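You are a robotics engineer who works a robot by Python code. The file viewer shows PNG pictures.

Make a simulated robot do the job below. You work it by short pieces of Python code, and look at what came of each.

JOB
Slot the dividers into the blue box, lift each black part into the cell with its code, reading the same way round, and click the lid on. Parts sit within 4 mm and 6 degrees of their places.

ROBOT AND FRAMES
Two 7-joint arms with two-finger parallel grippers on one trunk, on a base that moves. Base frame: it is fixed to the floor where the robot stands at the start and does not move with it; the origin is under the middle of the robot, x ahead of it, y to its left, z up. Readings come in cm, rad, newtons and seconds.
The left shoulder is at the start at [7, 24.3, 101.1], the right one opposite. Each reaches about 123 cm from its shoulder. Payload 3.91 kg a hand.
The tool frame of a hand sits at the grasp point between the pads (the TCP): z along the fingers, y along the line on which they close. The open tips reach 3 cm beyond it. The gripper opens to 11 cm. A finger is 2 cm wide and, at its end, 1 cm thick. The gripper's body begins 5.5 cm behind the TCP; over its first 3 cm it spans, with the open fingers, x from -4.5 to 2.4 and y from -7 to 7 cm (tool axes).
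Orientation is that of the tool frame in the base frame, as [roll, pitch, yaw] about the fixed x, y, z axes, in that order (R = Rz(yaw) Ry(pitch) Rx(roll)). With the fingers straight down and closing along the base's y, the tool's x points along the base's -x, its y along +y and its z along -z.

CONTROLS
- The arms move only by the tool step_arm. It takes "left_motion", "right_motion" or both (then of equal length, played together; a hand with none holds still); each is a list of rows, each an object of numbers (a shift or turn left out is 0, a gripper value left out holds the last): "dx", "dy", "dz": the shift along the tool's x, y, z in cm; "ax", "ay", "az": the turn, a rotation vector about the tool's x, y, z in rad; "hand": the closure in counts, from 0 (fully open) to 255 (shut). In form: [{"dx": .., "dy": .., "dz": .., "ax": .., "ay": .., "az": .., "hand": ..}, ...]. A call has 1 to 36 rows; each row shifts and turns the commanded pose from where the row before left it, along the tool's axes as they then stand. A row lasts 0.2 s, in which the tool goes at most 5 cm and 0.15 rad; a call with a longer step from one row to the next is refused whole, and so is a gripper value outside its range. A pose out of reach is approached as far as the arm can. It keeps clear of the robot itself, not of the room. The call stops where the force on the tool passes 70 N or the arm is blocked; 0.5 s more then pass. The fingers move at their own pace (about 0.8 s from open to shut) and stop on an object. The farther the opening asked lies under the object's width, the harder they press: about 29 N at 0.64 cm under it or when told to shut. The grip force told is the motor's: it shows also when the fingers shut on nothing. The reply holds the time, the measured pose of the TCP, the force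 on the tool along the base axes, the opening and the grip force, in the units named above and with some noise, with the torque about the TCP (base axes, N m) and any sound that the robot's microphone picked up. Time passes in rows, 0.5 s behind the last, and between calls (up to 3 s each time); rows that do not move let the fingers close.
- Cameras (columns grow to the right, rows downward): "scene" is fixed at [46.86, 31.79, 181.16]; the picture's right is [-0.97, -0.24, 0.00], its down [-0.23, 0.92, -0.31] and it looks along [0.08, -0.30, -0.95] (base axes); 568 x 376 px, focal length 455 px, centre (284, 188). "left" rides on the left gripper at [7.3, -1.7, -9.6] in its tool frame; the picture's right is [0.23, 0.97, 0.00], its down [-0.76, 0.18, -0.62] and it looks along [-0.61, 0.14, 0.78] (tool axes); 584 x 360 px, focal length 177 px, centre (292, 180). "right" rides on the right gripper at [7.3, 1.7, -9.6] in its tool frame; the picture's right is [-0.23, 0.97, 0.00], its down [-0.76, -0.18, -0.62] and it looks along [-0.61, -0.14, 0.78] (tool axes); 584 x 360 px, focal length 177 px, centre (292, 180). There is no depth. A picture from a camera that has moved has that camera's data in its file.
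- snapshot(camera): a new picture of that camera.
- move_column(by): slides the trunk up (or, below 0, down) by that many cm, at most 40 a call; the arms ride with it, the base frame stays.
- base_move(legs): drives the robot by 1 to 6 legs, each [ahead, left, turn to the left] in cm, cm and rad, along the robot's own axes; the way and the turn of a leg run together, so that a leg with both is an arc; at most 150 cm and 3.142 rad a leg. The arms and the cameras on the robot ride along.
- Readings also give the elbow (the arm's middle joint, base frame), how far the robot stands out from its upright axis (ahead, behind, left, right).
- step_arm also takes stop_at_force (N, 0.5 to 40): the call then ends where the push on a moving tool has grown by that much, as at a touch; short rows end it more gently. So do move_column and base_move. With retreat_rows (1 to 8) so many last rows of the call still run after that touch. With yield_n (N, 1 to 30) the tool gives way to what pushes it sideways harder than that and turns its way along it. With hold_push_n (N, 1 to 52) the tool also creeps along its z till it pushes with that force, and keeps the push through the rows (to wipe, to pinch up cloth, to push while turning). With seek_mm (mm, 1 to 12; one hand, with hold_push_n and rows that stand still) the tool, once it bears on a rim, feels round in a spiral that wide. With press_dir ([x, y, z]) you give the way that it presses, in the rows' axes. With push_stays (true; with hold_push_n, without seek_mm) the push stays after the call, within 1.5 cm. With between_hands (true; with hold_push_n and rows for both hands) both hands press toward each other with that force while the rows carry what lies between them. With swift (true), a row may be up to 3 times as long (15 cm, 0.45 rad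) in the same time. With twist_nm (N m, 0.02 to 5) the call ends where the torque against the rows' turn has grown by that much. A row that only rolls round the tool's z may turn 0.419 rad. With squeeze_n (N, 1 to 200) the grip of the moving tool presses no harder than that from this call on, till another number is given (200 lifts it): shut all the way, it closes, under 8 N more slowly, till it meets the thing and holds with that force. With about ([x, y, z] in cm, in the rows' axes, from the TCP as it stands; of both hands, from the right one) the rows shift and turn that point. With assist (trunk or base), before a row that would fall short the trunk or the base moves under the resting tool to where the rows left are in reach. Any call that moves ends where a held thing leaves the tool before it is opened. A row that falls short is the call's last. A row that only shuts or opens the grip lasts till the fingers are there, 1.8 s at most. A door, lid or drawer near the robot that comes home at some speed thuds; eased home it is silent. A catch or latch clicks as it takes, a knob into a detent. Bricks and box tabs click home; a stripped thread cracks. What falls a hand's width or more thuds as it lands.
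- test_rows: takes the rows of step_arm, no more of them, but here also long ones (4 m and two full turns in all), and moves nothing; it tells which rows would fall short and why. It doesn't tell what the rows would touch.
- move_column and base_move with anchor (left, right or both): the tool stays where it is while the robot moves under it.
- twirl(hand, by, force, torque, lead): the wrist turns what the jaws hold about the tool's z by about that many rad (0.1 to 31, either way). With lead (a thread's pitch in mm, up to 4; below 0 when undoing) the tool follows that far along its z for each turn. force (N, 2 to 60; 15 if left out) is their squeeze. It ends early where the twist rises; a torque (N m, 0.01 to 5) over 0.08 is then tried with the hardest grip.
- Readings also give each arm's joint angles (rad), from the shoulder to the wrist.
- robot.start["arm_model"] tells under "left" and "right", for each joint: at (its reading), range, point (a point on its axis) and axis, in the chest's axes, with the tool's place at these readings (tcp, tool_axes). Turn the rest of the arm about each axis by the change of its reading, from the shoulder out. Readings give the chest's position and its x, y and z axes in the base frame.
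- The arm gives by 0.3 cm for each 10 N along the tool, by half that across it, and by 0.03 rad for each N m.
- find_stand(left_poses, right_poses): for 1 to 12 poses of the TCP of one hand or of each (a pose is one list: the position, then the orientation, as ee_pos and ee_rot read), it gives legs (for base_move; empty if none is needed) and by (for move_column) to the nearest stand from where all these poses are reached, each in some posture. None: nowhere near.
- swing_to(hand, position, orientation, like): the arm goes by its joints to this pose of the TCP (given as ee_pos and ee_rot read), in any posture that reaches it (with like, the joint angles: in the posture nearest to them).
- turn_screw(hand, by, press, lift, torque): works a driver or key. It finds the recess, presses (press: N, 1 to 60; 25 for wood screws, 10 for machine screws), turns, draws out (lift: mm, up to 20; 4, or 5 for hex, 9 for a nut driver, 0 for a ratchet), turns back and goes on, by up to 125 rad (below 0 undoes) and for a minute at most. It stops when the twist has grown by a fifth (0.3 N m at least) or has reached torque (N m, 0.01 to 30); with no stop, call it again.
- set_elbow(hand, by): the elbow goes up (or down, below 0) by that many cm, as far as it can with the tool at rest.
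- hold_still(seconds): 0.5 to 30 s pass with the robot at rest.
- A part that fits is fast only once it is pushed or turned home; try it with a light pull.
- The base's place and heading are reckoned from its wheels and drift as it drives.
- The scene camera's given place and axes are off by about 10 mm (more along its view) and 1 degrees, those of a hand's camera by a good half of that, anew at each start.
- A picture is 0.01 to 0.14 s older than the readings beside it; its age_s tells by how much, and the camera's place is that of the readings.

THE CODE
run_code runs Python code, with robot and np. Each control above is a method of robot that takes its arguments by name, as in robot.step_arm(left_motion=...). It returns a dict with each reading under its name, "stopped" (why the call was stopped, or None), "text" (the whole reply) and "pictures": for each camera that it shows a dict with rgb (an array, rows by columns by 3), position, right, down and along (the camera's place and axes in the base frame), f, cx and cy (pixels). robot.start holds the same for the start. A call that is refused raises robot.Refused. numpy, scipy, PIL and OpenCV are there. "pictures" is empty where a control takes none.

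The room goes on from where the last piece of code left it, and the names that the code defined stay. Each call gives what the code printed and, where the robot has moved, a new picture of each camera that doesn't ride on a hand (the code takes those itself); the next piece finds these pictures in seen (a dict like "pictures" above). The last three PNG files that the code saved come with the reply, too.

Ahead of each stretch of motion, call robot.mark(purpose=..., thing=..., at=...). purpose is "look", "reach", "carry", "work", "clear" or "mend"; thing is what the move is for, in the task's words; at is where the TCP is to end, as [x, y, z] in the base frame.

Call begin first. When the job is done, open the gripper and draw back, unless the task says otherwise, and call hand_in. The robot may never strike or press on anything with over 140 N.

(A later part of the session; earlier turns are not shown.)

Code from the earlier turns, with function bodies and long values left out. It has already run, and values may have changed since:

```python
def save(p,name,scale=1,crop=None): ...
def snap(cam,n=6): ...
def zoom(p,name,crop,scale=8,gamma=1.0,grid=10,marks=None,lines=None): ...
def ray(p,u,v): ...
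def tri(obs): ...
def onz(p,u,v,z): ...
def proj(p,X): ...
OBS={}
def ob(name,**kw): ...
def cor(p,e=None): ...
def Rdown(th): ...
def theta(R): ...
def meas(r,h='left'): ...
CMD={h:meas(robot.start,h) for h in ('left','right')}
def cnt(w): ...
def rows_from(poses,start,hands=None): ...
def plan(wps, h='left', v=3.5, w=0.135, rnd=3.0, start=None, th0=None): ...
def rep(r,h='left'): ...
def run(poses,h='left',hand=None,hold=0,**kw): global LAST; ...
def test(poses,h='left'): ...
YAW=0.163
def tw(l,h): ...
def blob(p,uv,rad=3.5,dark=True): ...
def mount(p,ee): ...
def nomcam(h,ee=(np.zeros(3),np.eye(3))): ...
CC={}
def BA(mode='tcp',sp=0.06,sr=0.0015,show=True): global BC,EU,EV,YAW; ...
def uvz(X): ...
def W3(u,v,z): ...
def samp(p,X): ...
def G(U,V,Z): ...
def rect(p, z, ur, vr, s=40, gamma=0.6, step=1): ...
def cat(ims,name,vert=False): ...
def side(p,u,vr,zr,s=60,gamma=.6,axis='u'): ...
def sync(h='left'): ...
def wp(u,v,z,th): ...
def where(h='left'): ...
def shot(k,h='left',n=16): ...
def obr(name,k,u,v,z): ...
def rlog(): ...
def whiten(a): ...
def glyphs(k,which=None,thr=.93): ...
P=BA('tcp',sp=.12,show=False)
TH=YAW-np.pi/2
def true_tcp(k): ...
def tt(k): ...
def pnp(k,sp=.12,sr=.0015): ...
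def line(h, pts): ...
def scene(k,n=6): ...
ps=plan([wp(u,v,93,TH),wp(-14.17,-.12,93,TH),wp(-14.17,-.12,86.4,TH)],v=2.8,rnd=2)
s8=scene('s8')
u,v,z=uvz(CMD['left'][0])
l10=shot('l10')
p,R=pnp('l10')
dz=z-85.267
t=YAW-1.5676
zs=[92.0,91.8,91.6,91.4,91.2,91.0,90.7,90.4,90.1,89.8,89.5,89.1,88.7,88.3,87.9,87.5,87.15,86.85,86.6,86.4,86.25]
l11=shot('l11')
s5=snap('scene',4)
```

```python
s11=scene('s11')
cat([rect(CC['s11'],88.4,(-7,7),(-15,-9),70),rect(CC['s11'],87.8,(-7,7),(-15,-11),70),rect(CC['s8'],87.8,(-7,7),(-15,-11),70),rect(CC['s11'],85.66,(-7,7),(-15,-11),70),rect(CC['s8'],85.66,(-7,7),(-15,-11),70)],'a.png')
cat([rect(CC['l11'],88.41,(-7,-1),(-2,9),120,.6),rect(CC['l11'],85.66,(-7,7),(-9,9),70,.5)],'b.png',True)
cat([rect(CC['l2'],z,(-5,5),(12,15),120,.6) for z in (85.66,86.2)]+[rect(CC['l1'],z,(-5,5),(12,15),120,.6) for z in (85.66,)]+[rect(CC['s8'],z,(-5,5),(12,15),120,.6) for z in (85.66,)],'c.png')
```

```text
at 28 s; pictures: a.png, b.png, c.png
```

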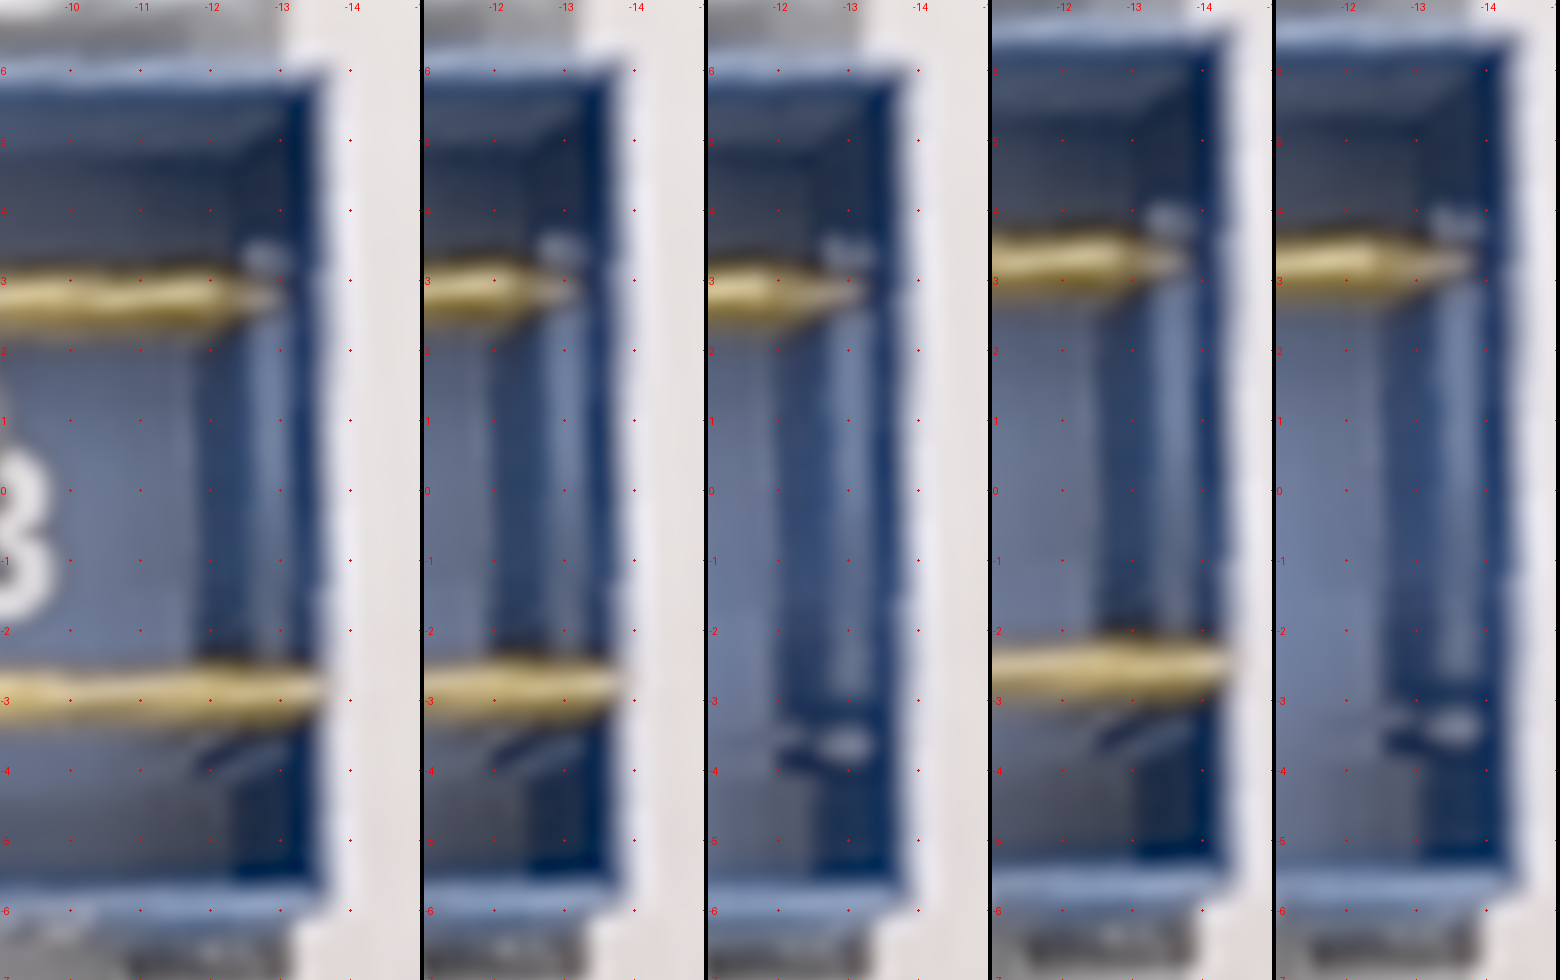

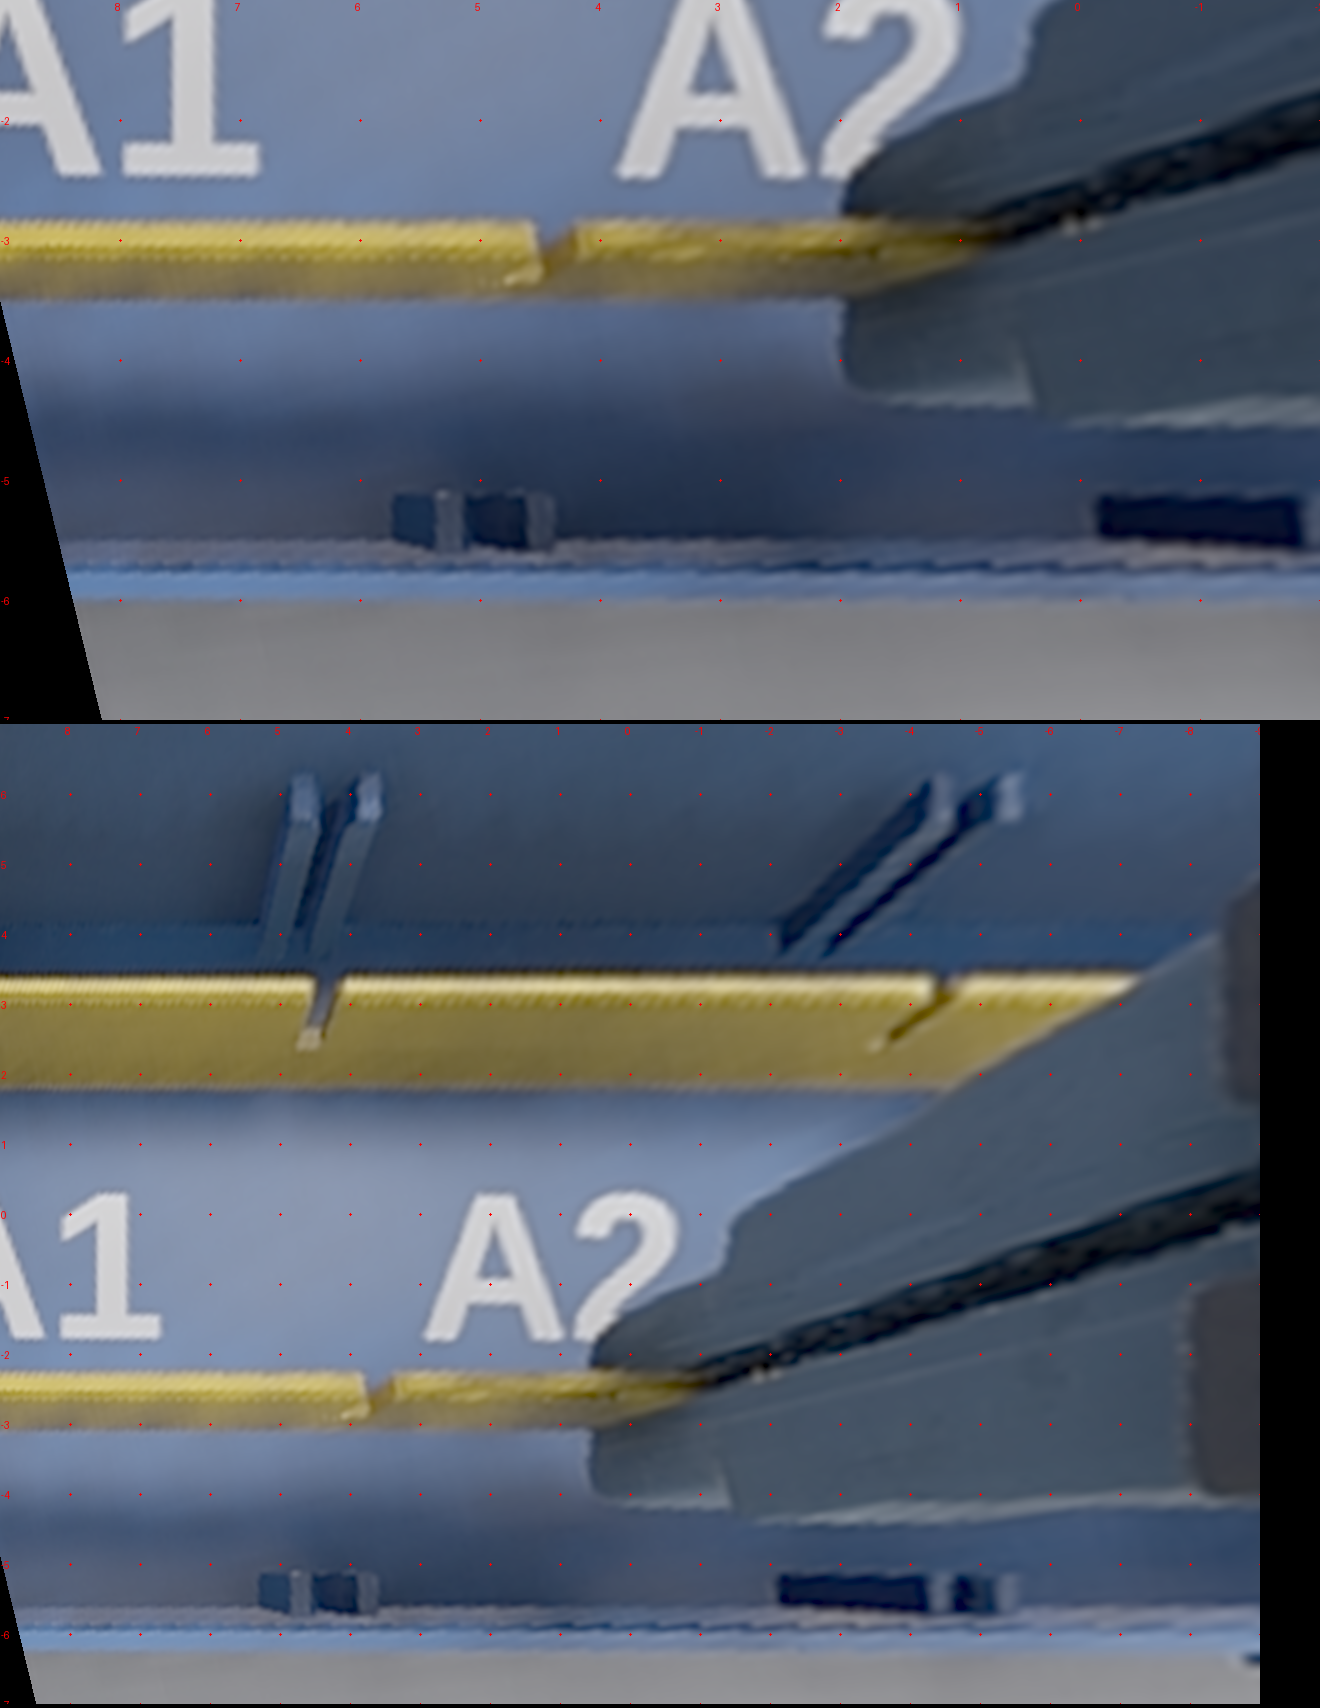

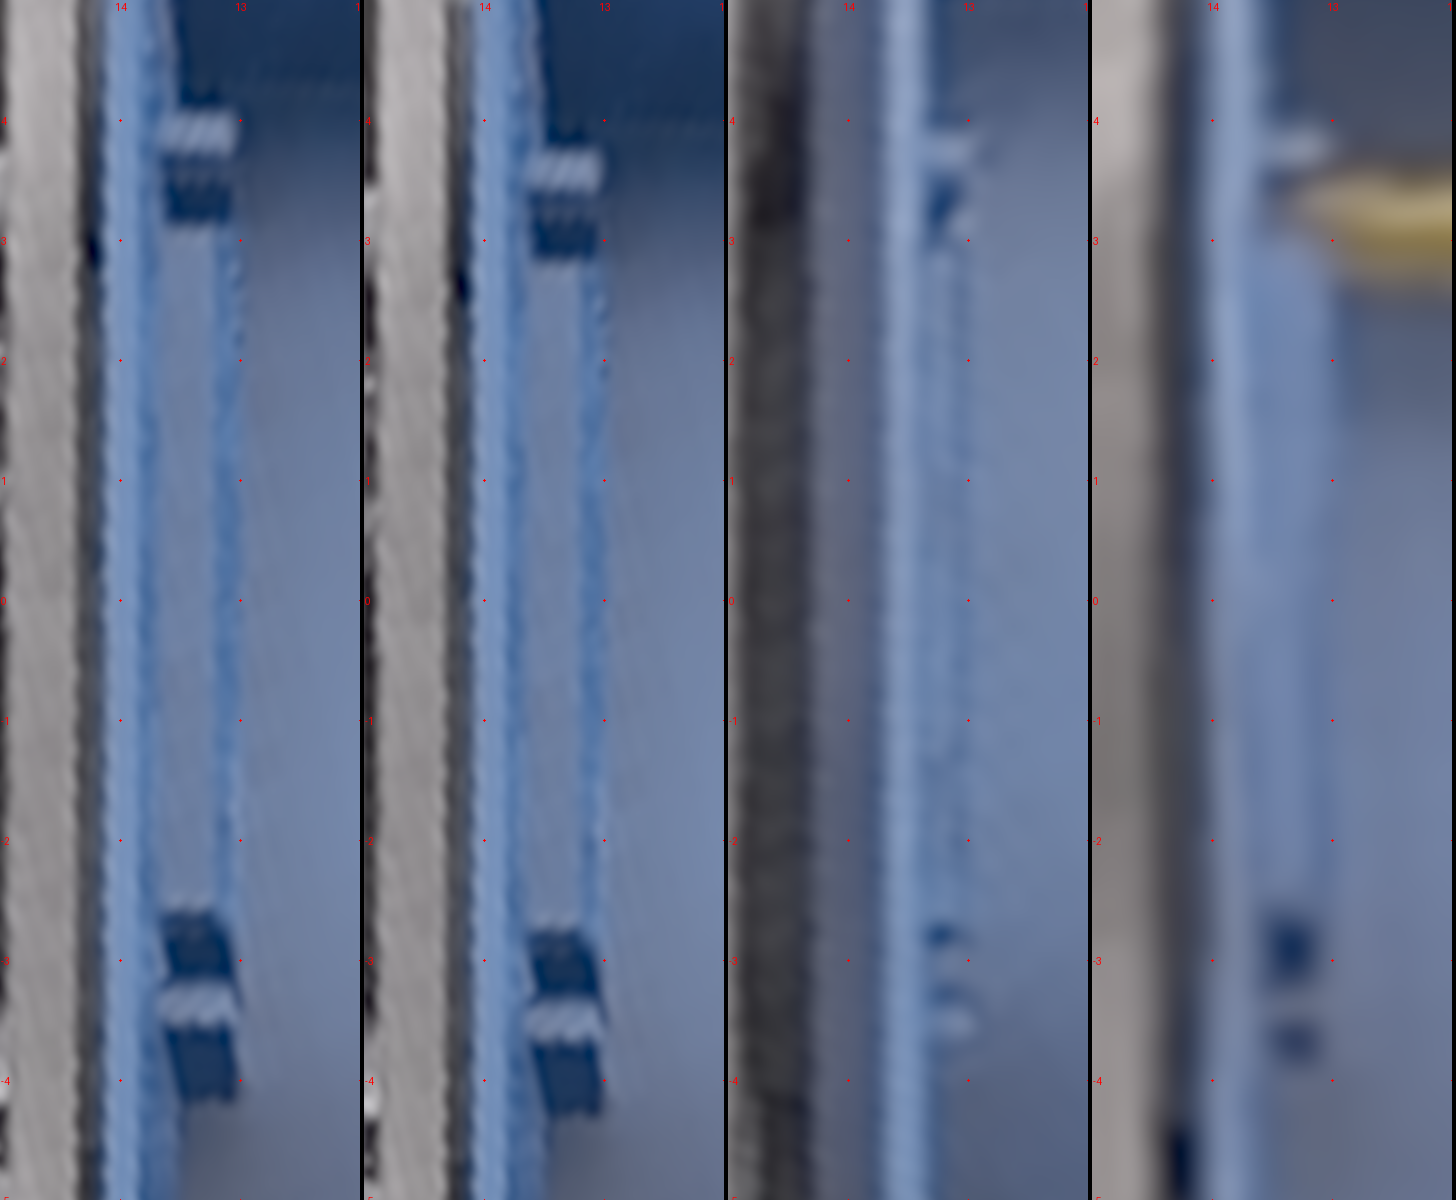

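```python
CMD['left']=true_tcp('l11')
t=YAW-1.5685
zs=[89.3,89.1,88.85,88.55,88.2,87.85,87.5,87.15,86.85,86.6,86.4,86.25]
r=run(line('left',[(-3.09,-.09,z,t) for z in zs]),stop_at_force=7);where()
l12=shot('l12');glyphs('l12')
if any('l12' in o for o in OBS.values()): pnp('l12')
zoom(l12,'a.png',(0,0,584,360),2.5,0.7,grid=50)
s5=snap('scene',4);zoom(s5,'b.png',(150,180,330,360),7,0.7)
```

```text
t 31.0 stopped stopped in row 12 (left hand): the force on the tool changed by as much as was asked; the commanded pose now lies on the row's line, as far along as the tool got pos [61.14 21.33 86.6 ] th -1.3996 zaxis [ 0.0039 -0.0014 -1.    ] F [-0.6, -2.4, 2.7] T [0.15, 0.0, 0.0] open 0.2 grip 29.1
  joints [1.726, 0.979, -1.639, 2.211, 1.663, -1.564, -0.171] chest [0.94, 0.06, 101.02] cmd [61.14 21.33 86.6 ] -1.3996
   left joints allow a turn about the tool's z of : [2.793, -3.142]
   stopped in row 12 (left hand) : the force on the tool changed by as much as was asked; the commanded pose now lies on the row's line, as far along as the tool got
  uvz [-2.9607 -0.0954 86.6   ] dth -1.5665 tilt u,v 0.0036 -0.0020
  cam-nominal [ 0.0961  0.0333 -0.0792] [ 0.0003  0.0002 -0.0002]
l12 {'gA1': ([0.07, -0.01], np.float64(0.645)), 'g1': ([0.07, 0.01], np.float64(0.995)), 'gA2': ([0.08, 0.03], np.float64(0.984)), 'g2': ([0.11, 0.06], np.float64(0.719)), 'gA3': ([0.97, 0.71], np.float64(0.131)), 'g3': ([-0.72, -0.41], np.float64(0.46))}
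 pnp l12 2 0.45 [-0.0805  0.0132 -0.0245  0.0001 -0.0003  0.0002]
 true l12 [-3.0439 -0.1094 86.6265] dth -1.5669 tilt u,v 0.0035 -0.0019  read [-2.9607 -0.0954 86.6   ]
at 31 s; pictures: scene, a.png, b.png
```

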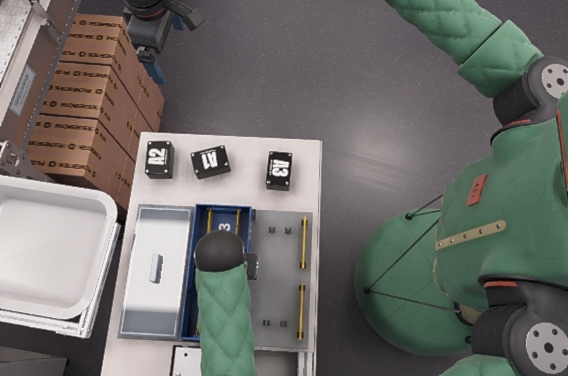

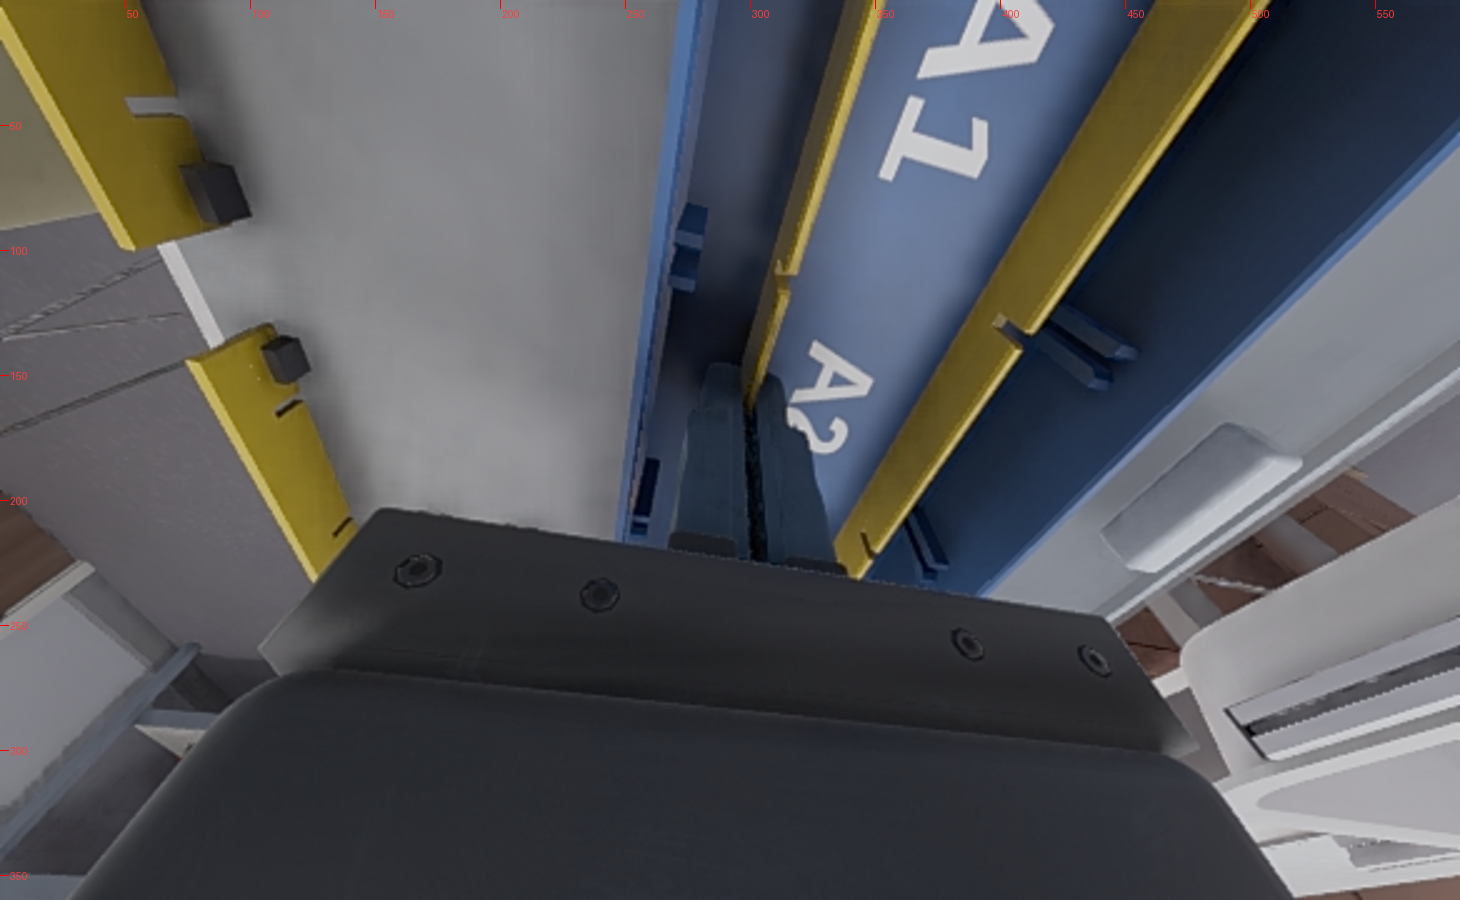

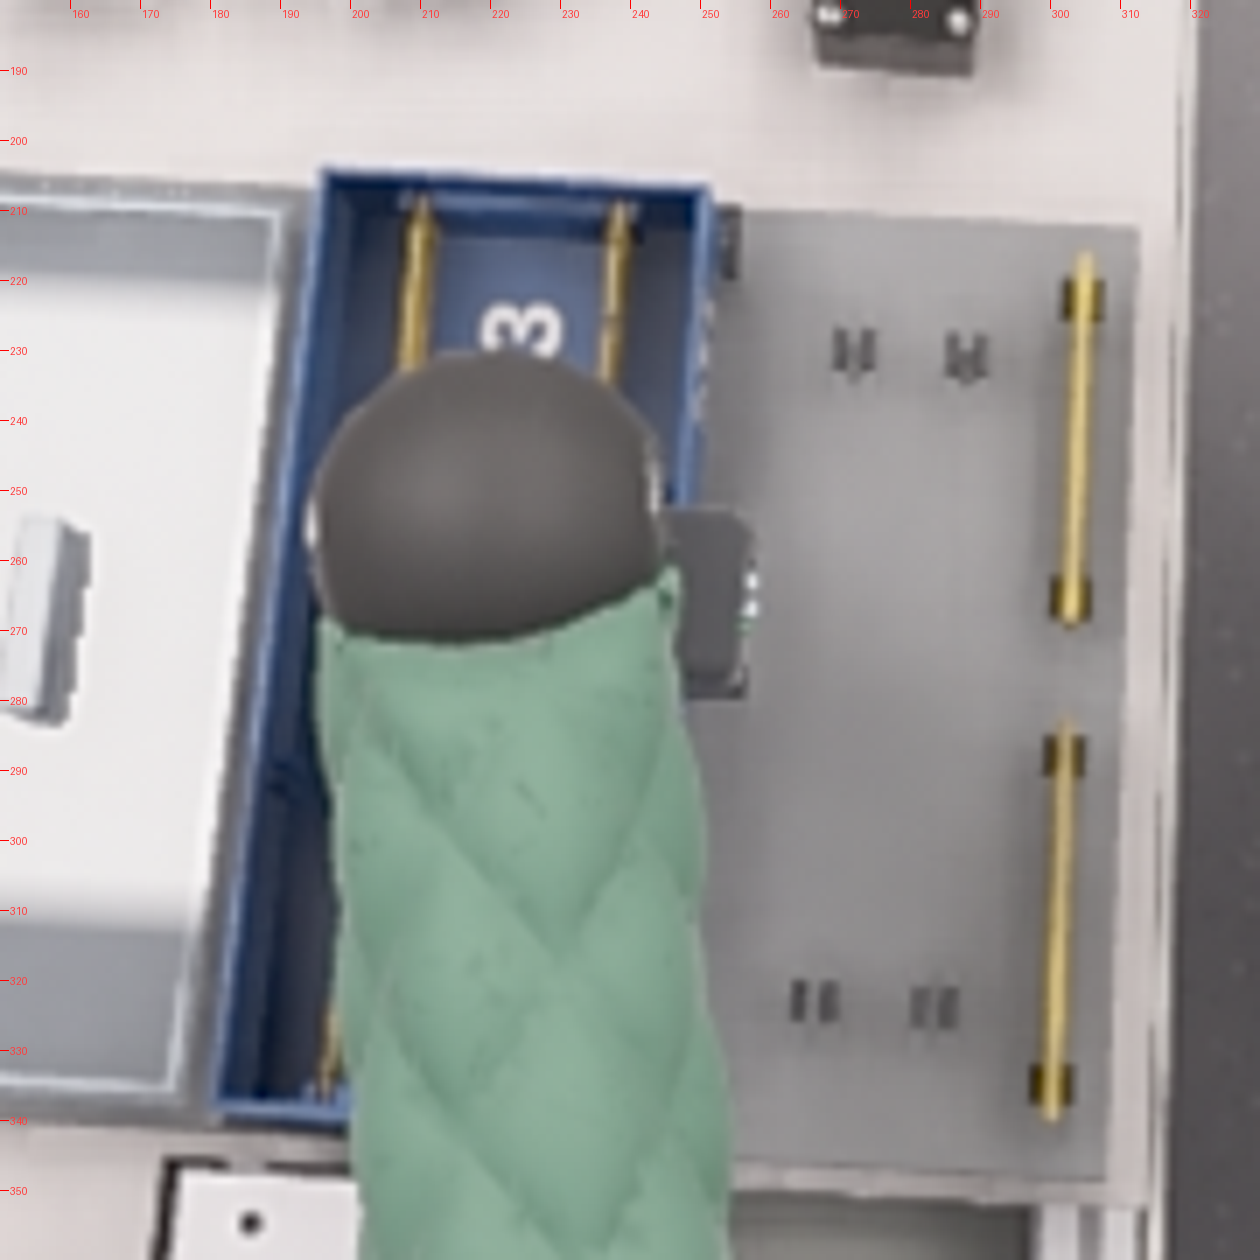

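```python
CMD['left']=true_tcp('l12');u,v,z=uvz(CMD['left'][0])
robot.mark(purpose='clear',thing='second long divider',at=[58,49,106])
r=run([CMD['left']],hand=cnt(1.4))
sync('right')
pl=plan([wp(u,v,94,TH),(58,49,106,-0.35)],v=3.6,rnd=3)
pr=plan([(56,5.5,100,-1.05)],'right',v=2.8)
print(len(pl),len(pr))
n=max(len(pl),len(pr));pl=pl+[pl[-1]]*(n-len(pl));pr=[CMD['right']]*(n-len(pr))+pr
L=rows_from(pl,CMD['left']);Rr=rows_from(pr,CMD['right'],[cnt(2.2)]*n)
tx=robot.test_rows(left_motion=L,right_motion=Rr)['text'];print(tx)
if 'every row' in tx:
    r=robot.step_arm(left_motion=L,right_motion=Rr);LAST=r;CMD['left']=pl[-1];CMD['right']=pr[-1]
    rep(r);rep(r,'right')
    r1=shot('r1','right');l13=shot('l13');s13=scene('s13');glyphs('s13')
    zoom(r1,'a.png',(0,0,584,360),2.5,0.8,grid=50);zoom(l13,'b.png',(0,0,584,360),2.5,0.7,grid=50);zoom(s13,'c.png',(150,180,330,360),7,0.7)
```

```text
t 31.5 stopped None pos [61.18 21.25 86.62] th -1.3996 zaxis [-0.0013  0.0049 -1.    ] F [-0.5, -0.1, 0.2] T [0.0, -0.01, 0.02] open 1.42 grip 0.0
  joints [1.726, 0.976, -1.641, 2.21, 1.663, -1.569, -0.169] chest [0.97, 0.07, 101.02] cmd [61.0603 21.3024 86.6265] -1.3999
   left_mean force : [0.33, 0.19, 0.61]
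   right_mean force : [0.19, -0.12, -0.13]
   left joints allow a turn about the tool's z of : [2.793, -3.142]
12 13
every row is in reach
t 35.1 stopped None pos [ 58.41  48.83 106.39] th -0.3526 zaxis [ 0.0003  0.0037 -1.    ] F [0.6, -0.5, -0.4] T [0.02, 0.01, 0.0] open 1.42 grip 0.1
  joints [1.977, 1.365, -1.515, 2.035, 1.852, -1.936, 0.37] chest [0.74, 0.29, 101.05] cmd [ 58.  49. 106.] -0.3500
   left joints allow a turn about the tool's z of : [3.316, -2.618]
   right joints allow a turn about the tool's z of : [4.363, -2.618]
t 35.1 stopped None pos [ 56.     5.32 100.03] th -1.0486 zaxis [-0.0009 -0.0017 -1.    ] F [0.1, 0.4, 0.7] T [0.03, 0.0, -0.01] open 2.26 grip 0.0
  joints [1.957, 0.464, -1.593, 2.08, -1.203, 1.532, -0.487] chest [0.74, 0.29, 101.05] cmd [ 56.    5.5 100. ] -1.0500
   left joints allow a turn about the tool's z of : [3.316, -2.618]
   right joints allow a turn about the tool's z of : [4.363, -2.618]
  cam-nominal [ 0.1193 -0.171  -0.11  ] [0.0014 0.0019 0.0022]
  cam-nominal [ 0.1109  0.0402 -0.0811] [ 0.0006  0.0013 -0.0018]
s13 {'gA1': ([0.09, 0.02], np.float64(0.985)), 'g1': ([0.09, 0.02], np.float64(0.988)), 'gA2': ([0.07, 0.03], np.float64(0.987)), 'g2': ([0.08, 0.04], np.float64(0.988)), 'gA3': ([0.06, 0.06], np.float64(0.992)), 'g3': ([0.07, 0.05], np.float64(0.984))}
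at 35 s; pictures: scene, a.png, b.png, c.png
```

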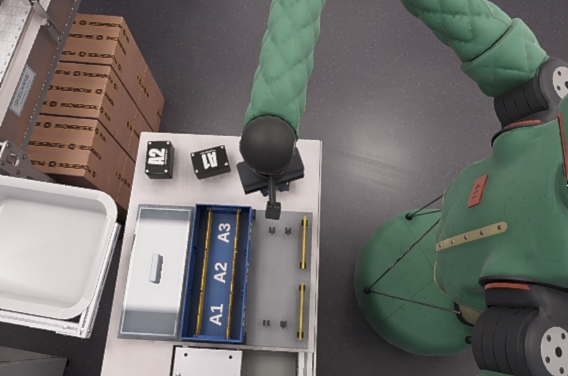

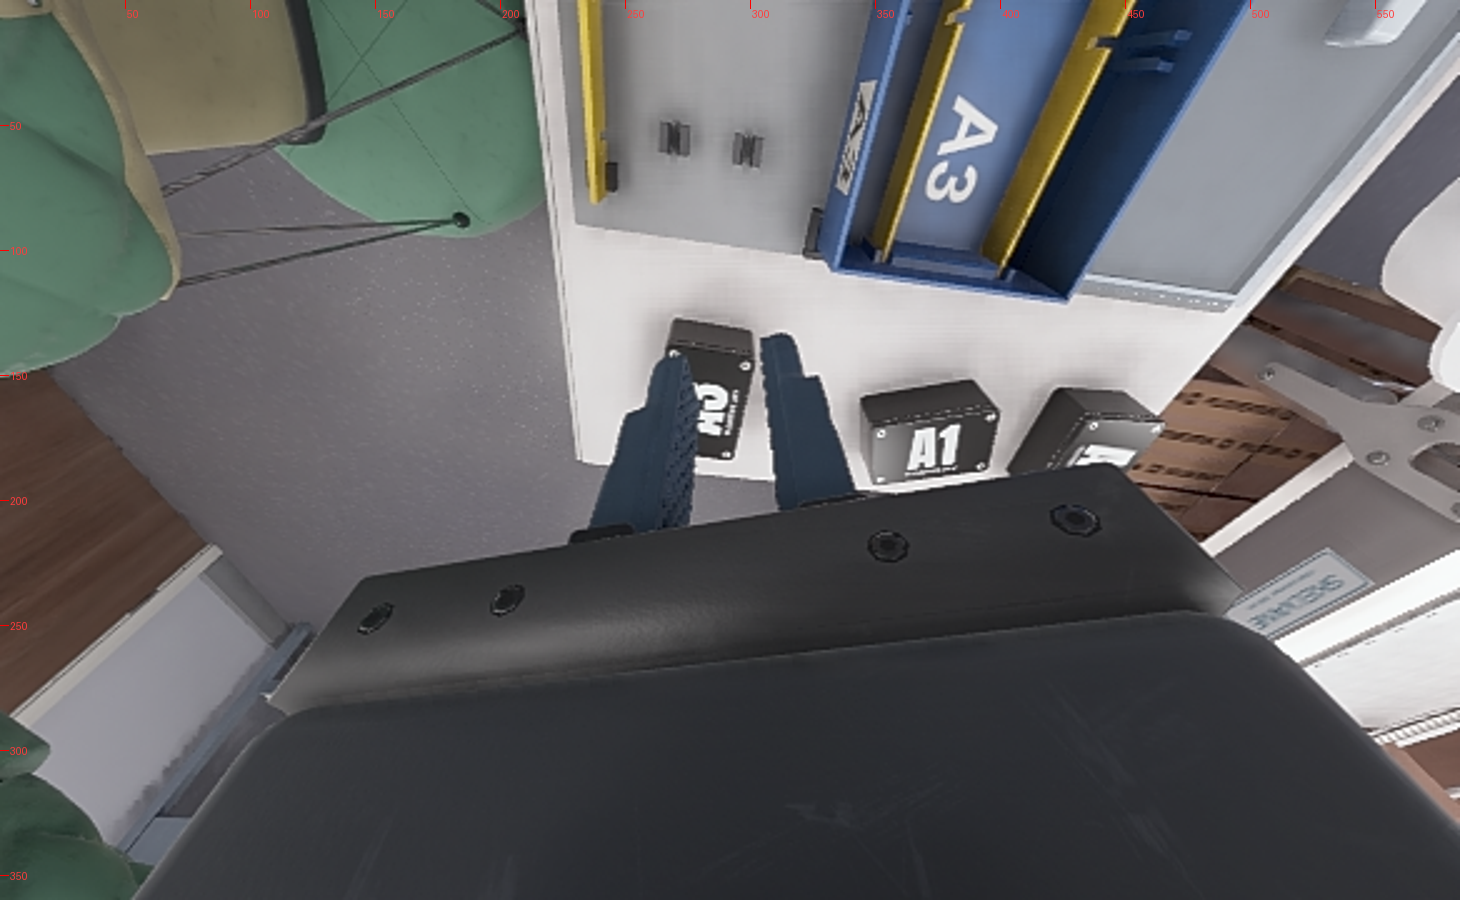

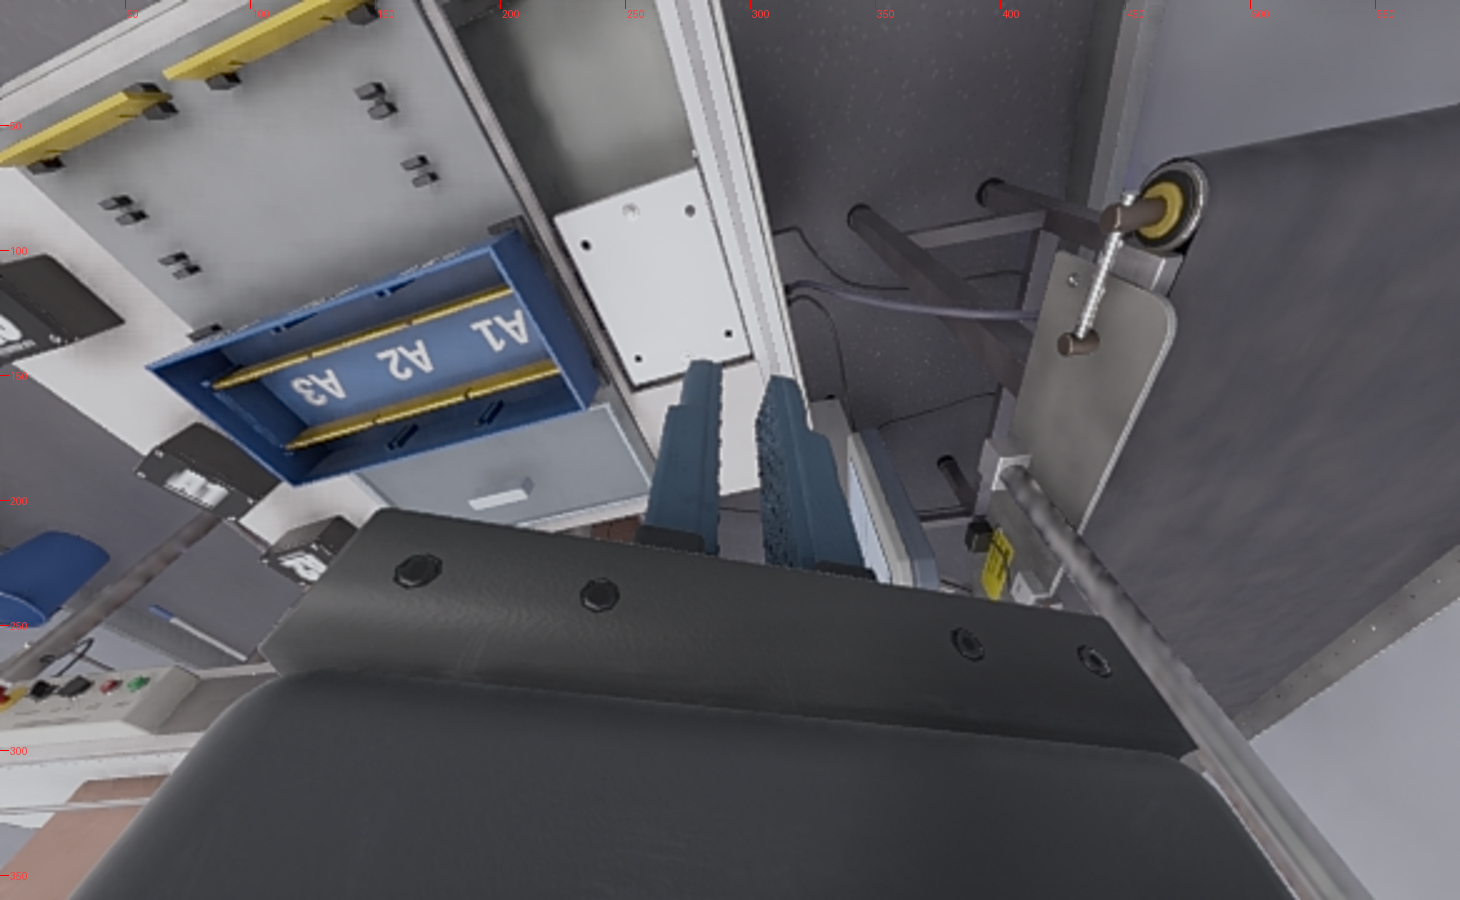

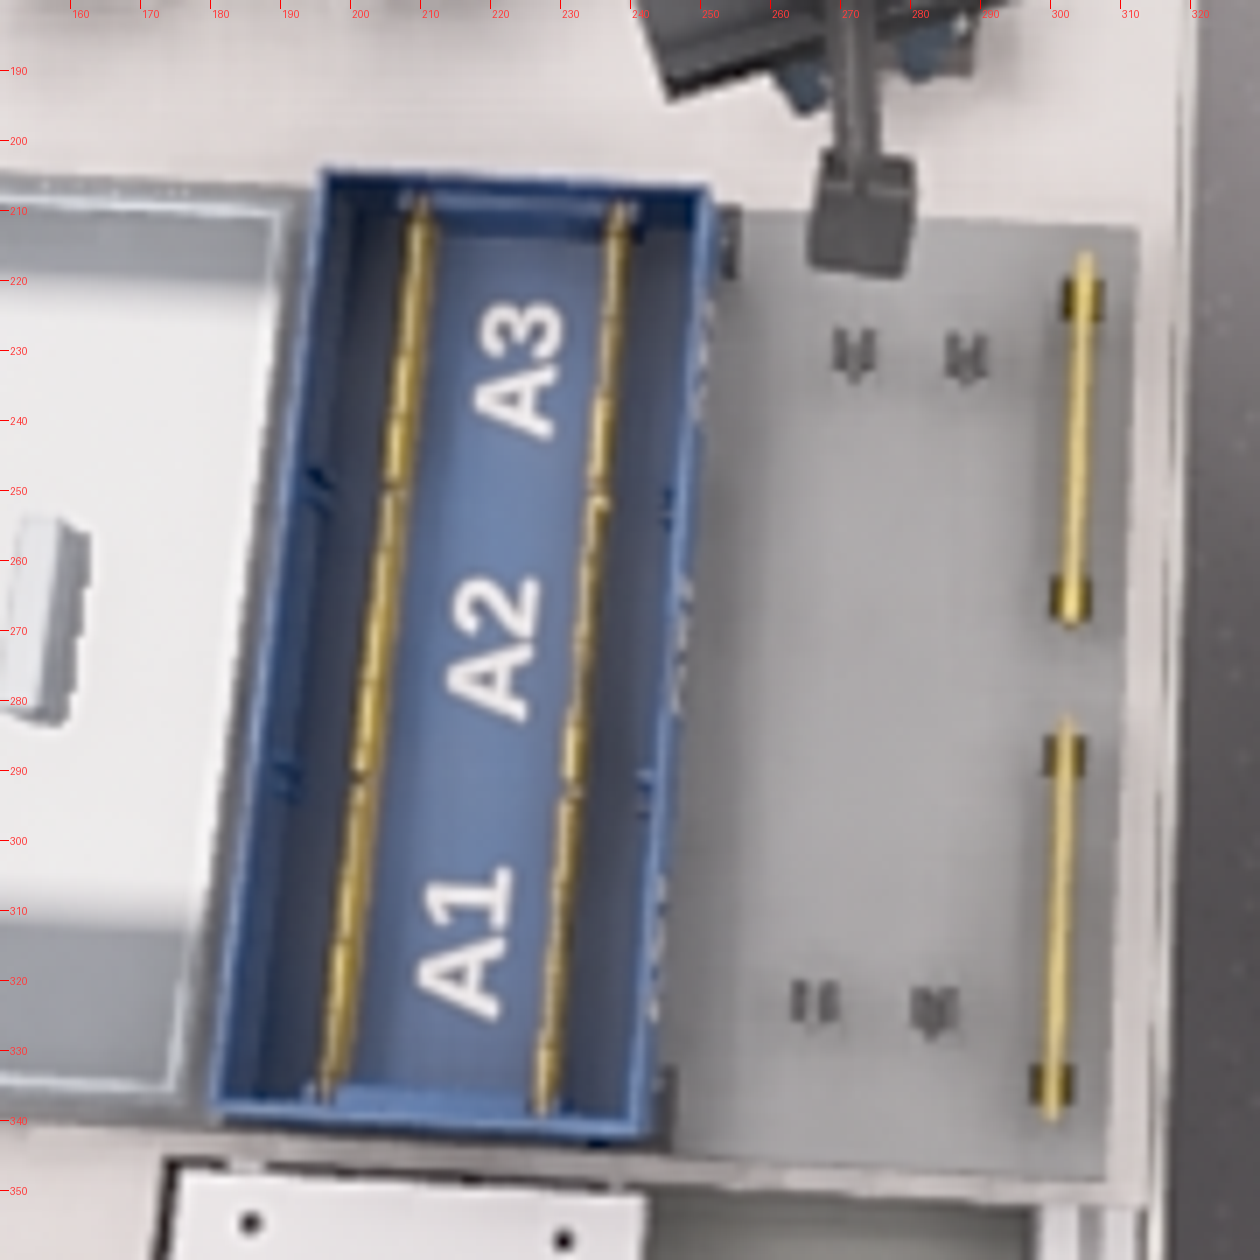

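```python
mk=[proj(CC['r1'],P[n]) for n in P]
zoom(r1,'a.png',(215,60,350,195),10,0.8,marks=mk)
zoom(r1,'b.png',(335,95,505,200),9,0.8,marks=mk)
cat([rect(CC[k],86.05,(-16,22),(-31,-18),40,.7) for k in ['s0','r0','r1']],'c.png',True)
```

```text
at 35 s; pictures: a.png, b.png
```

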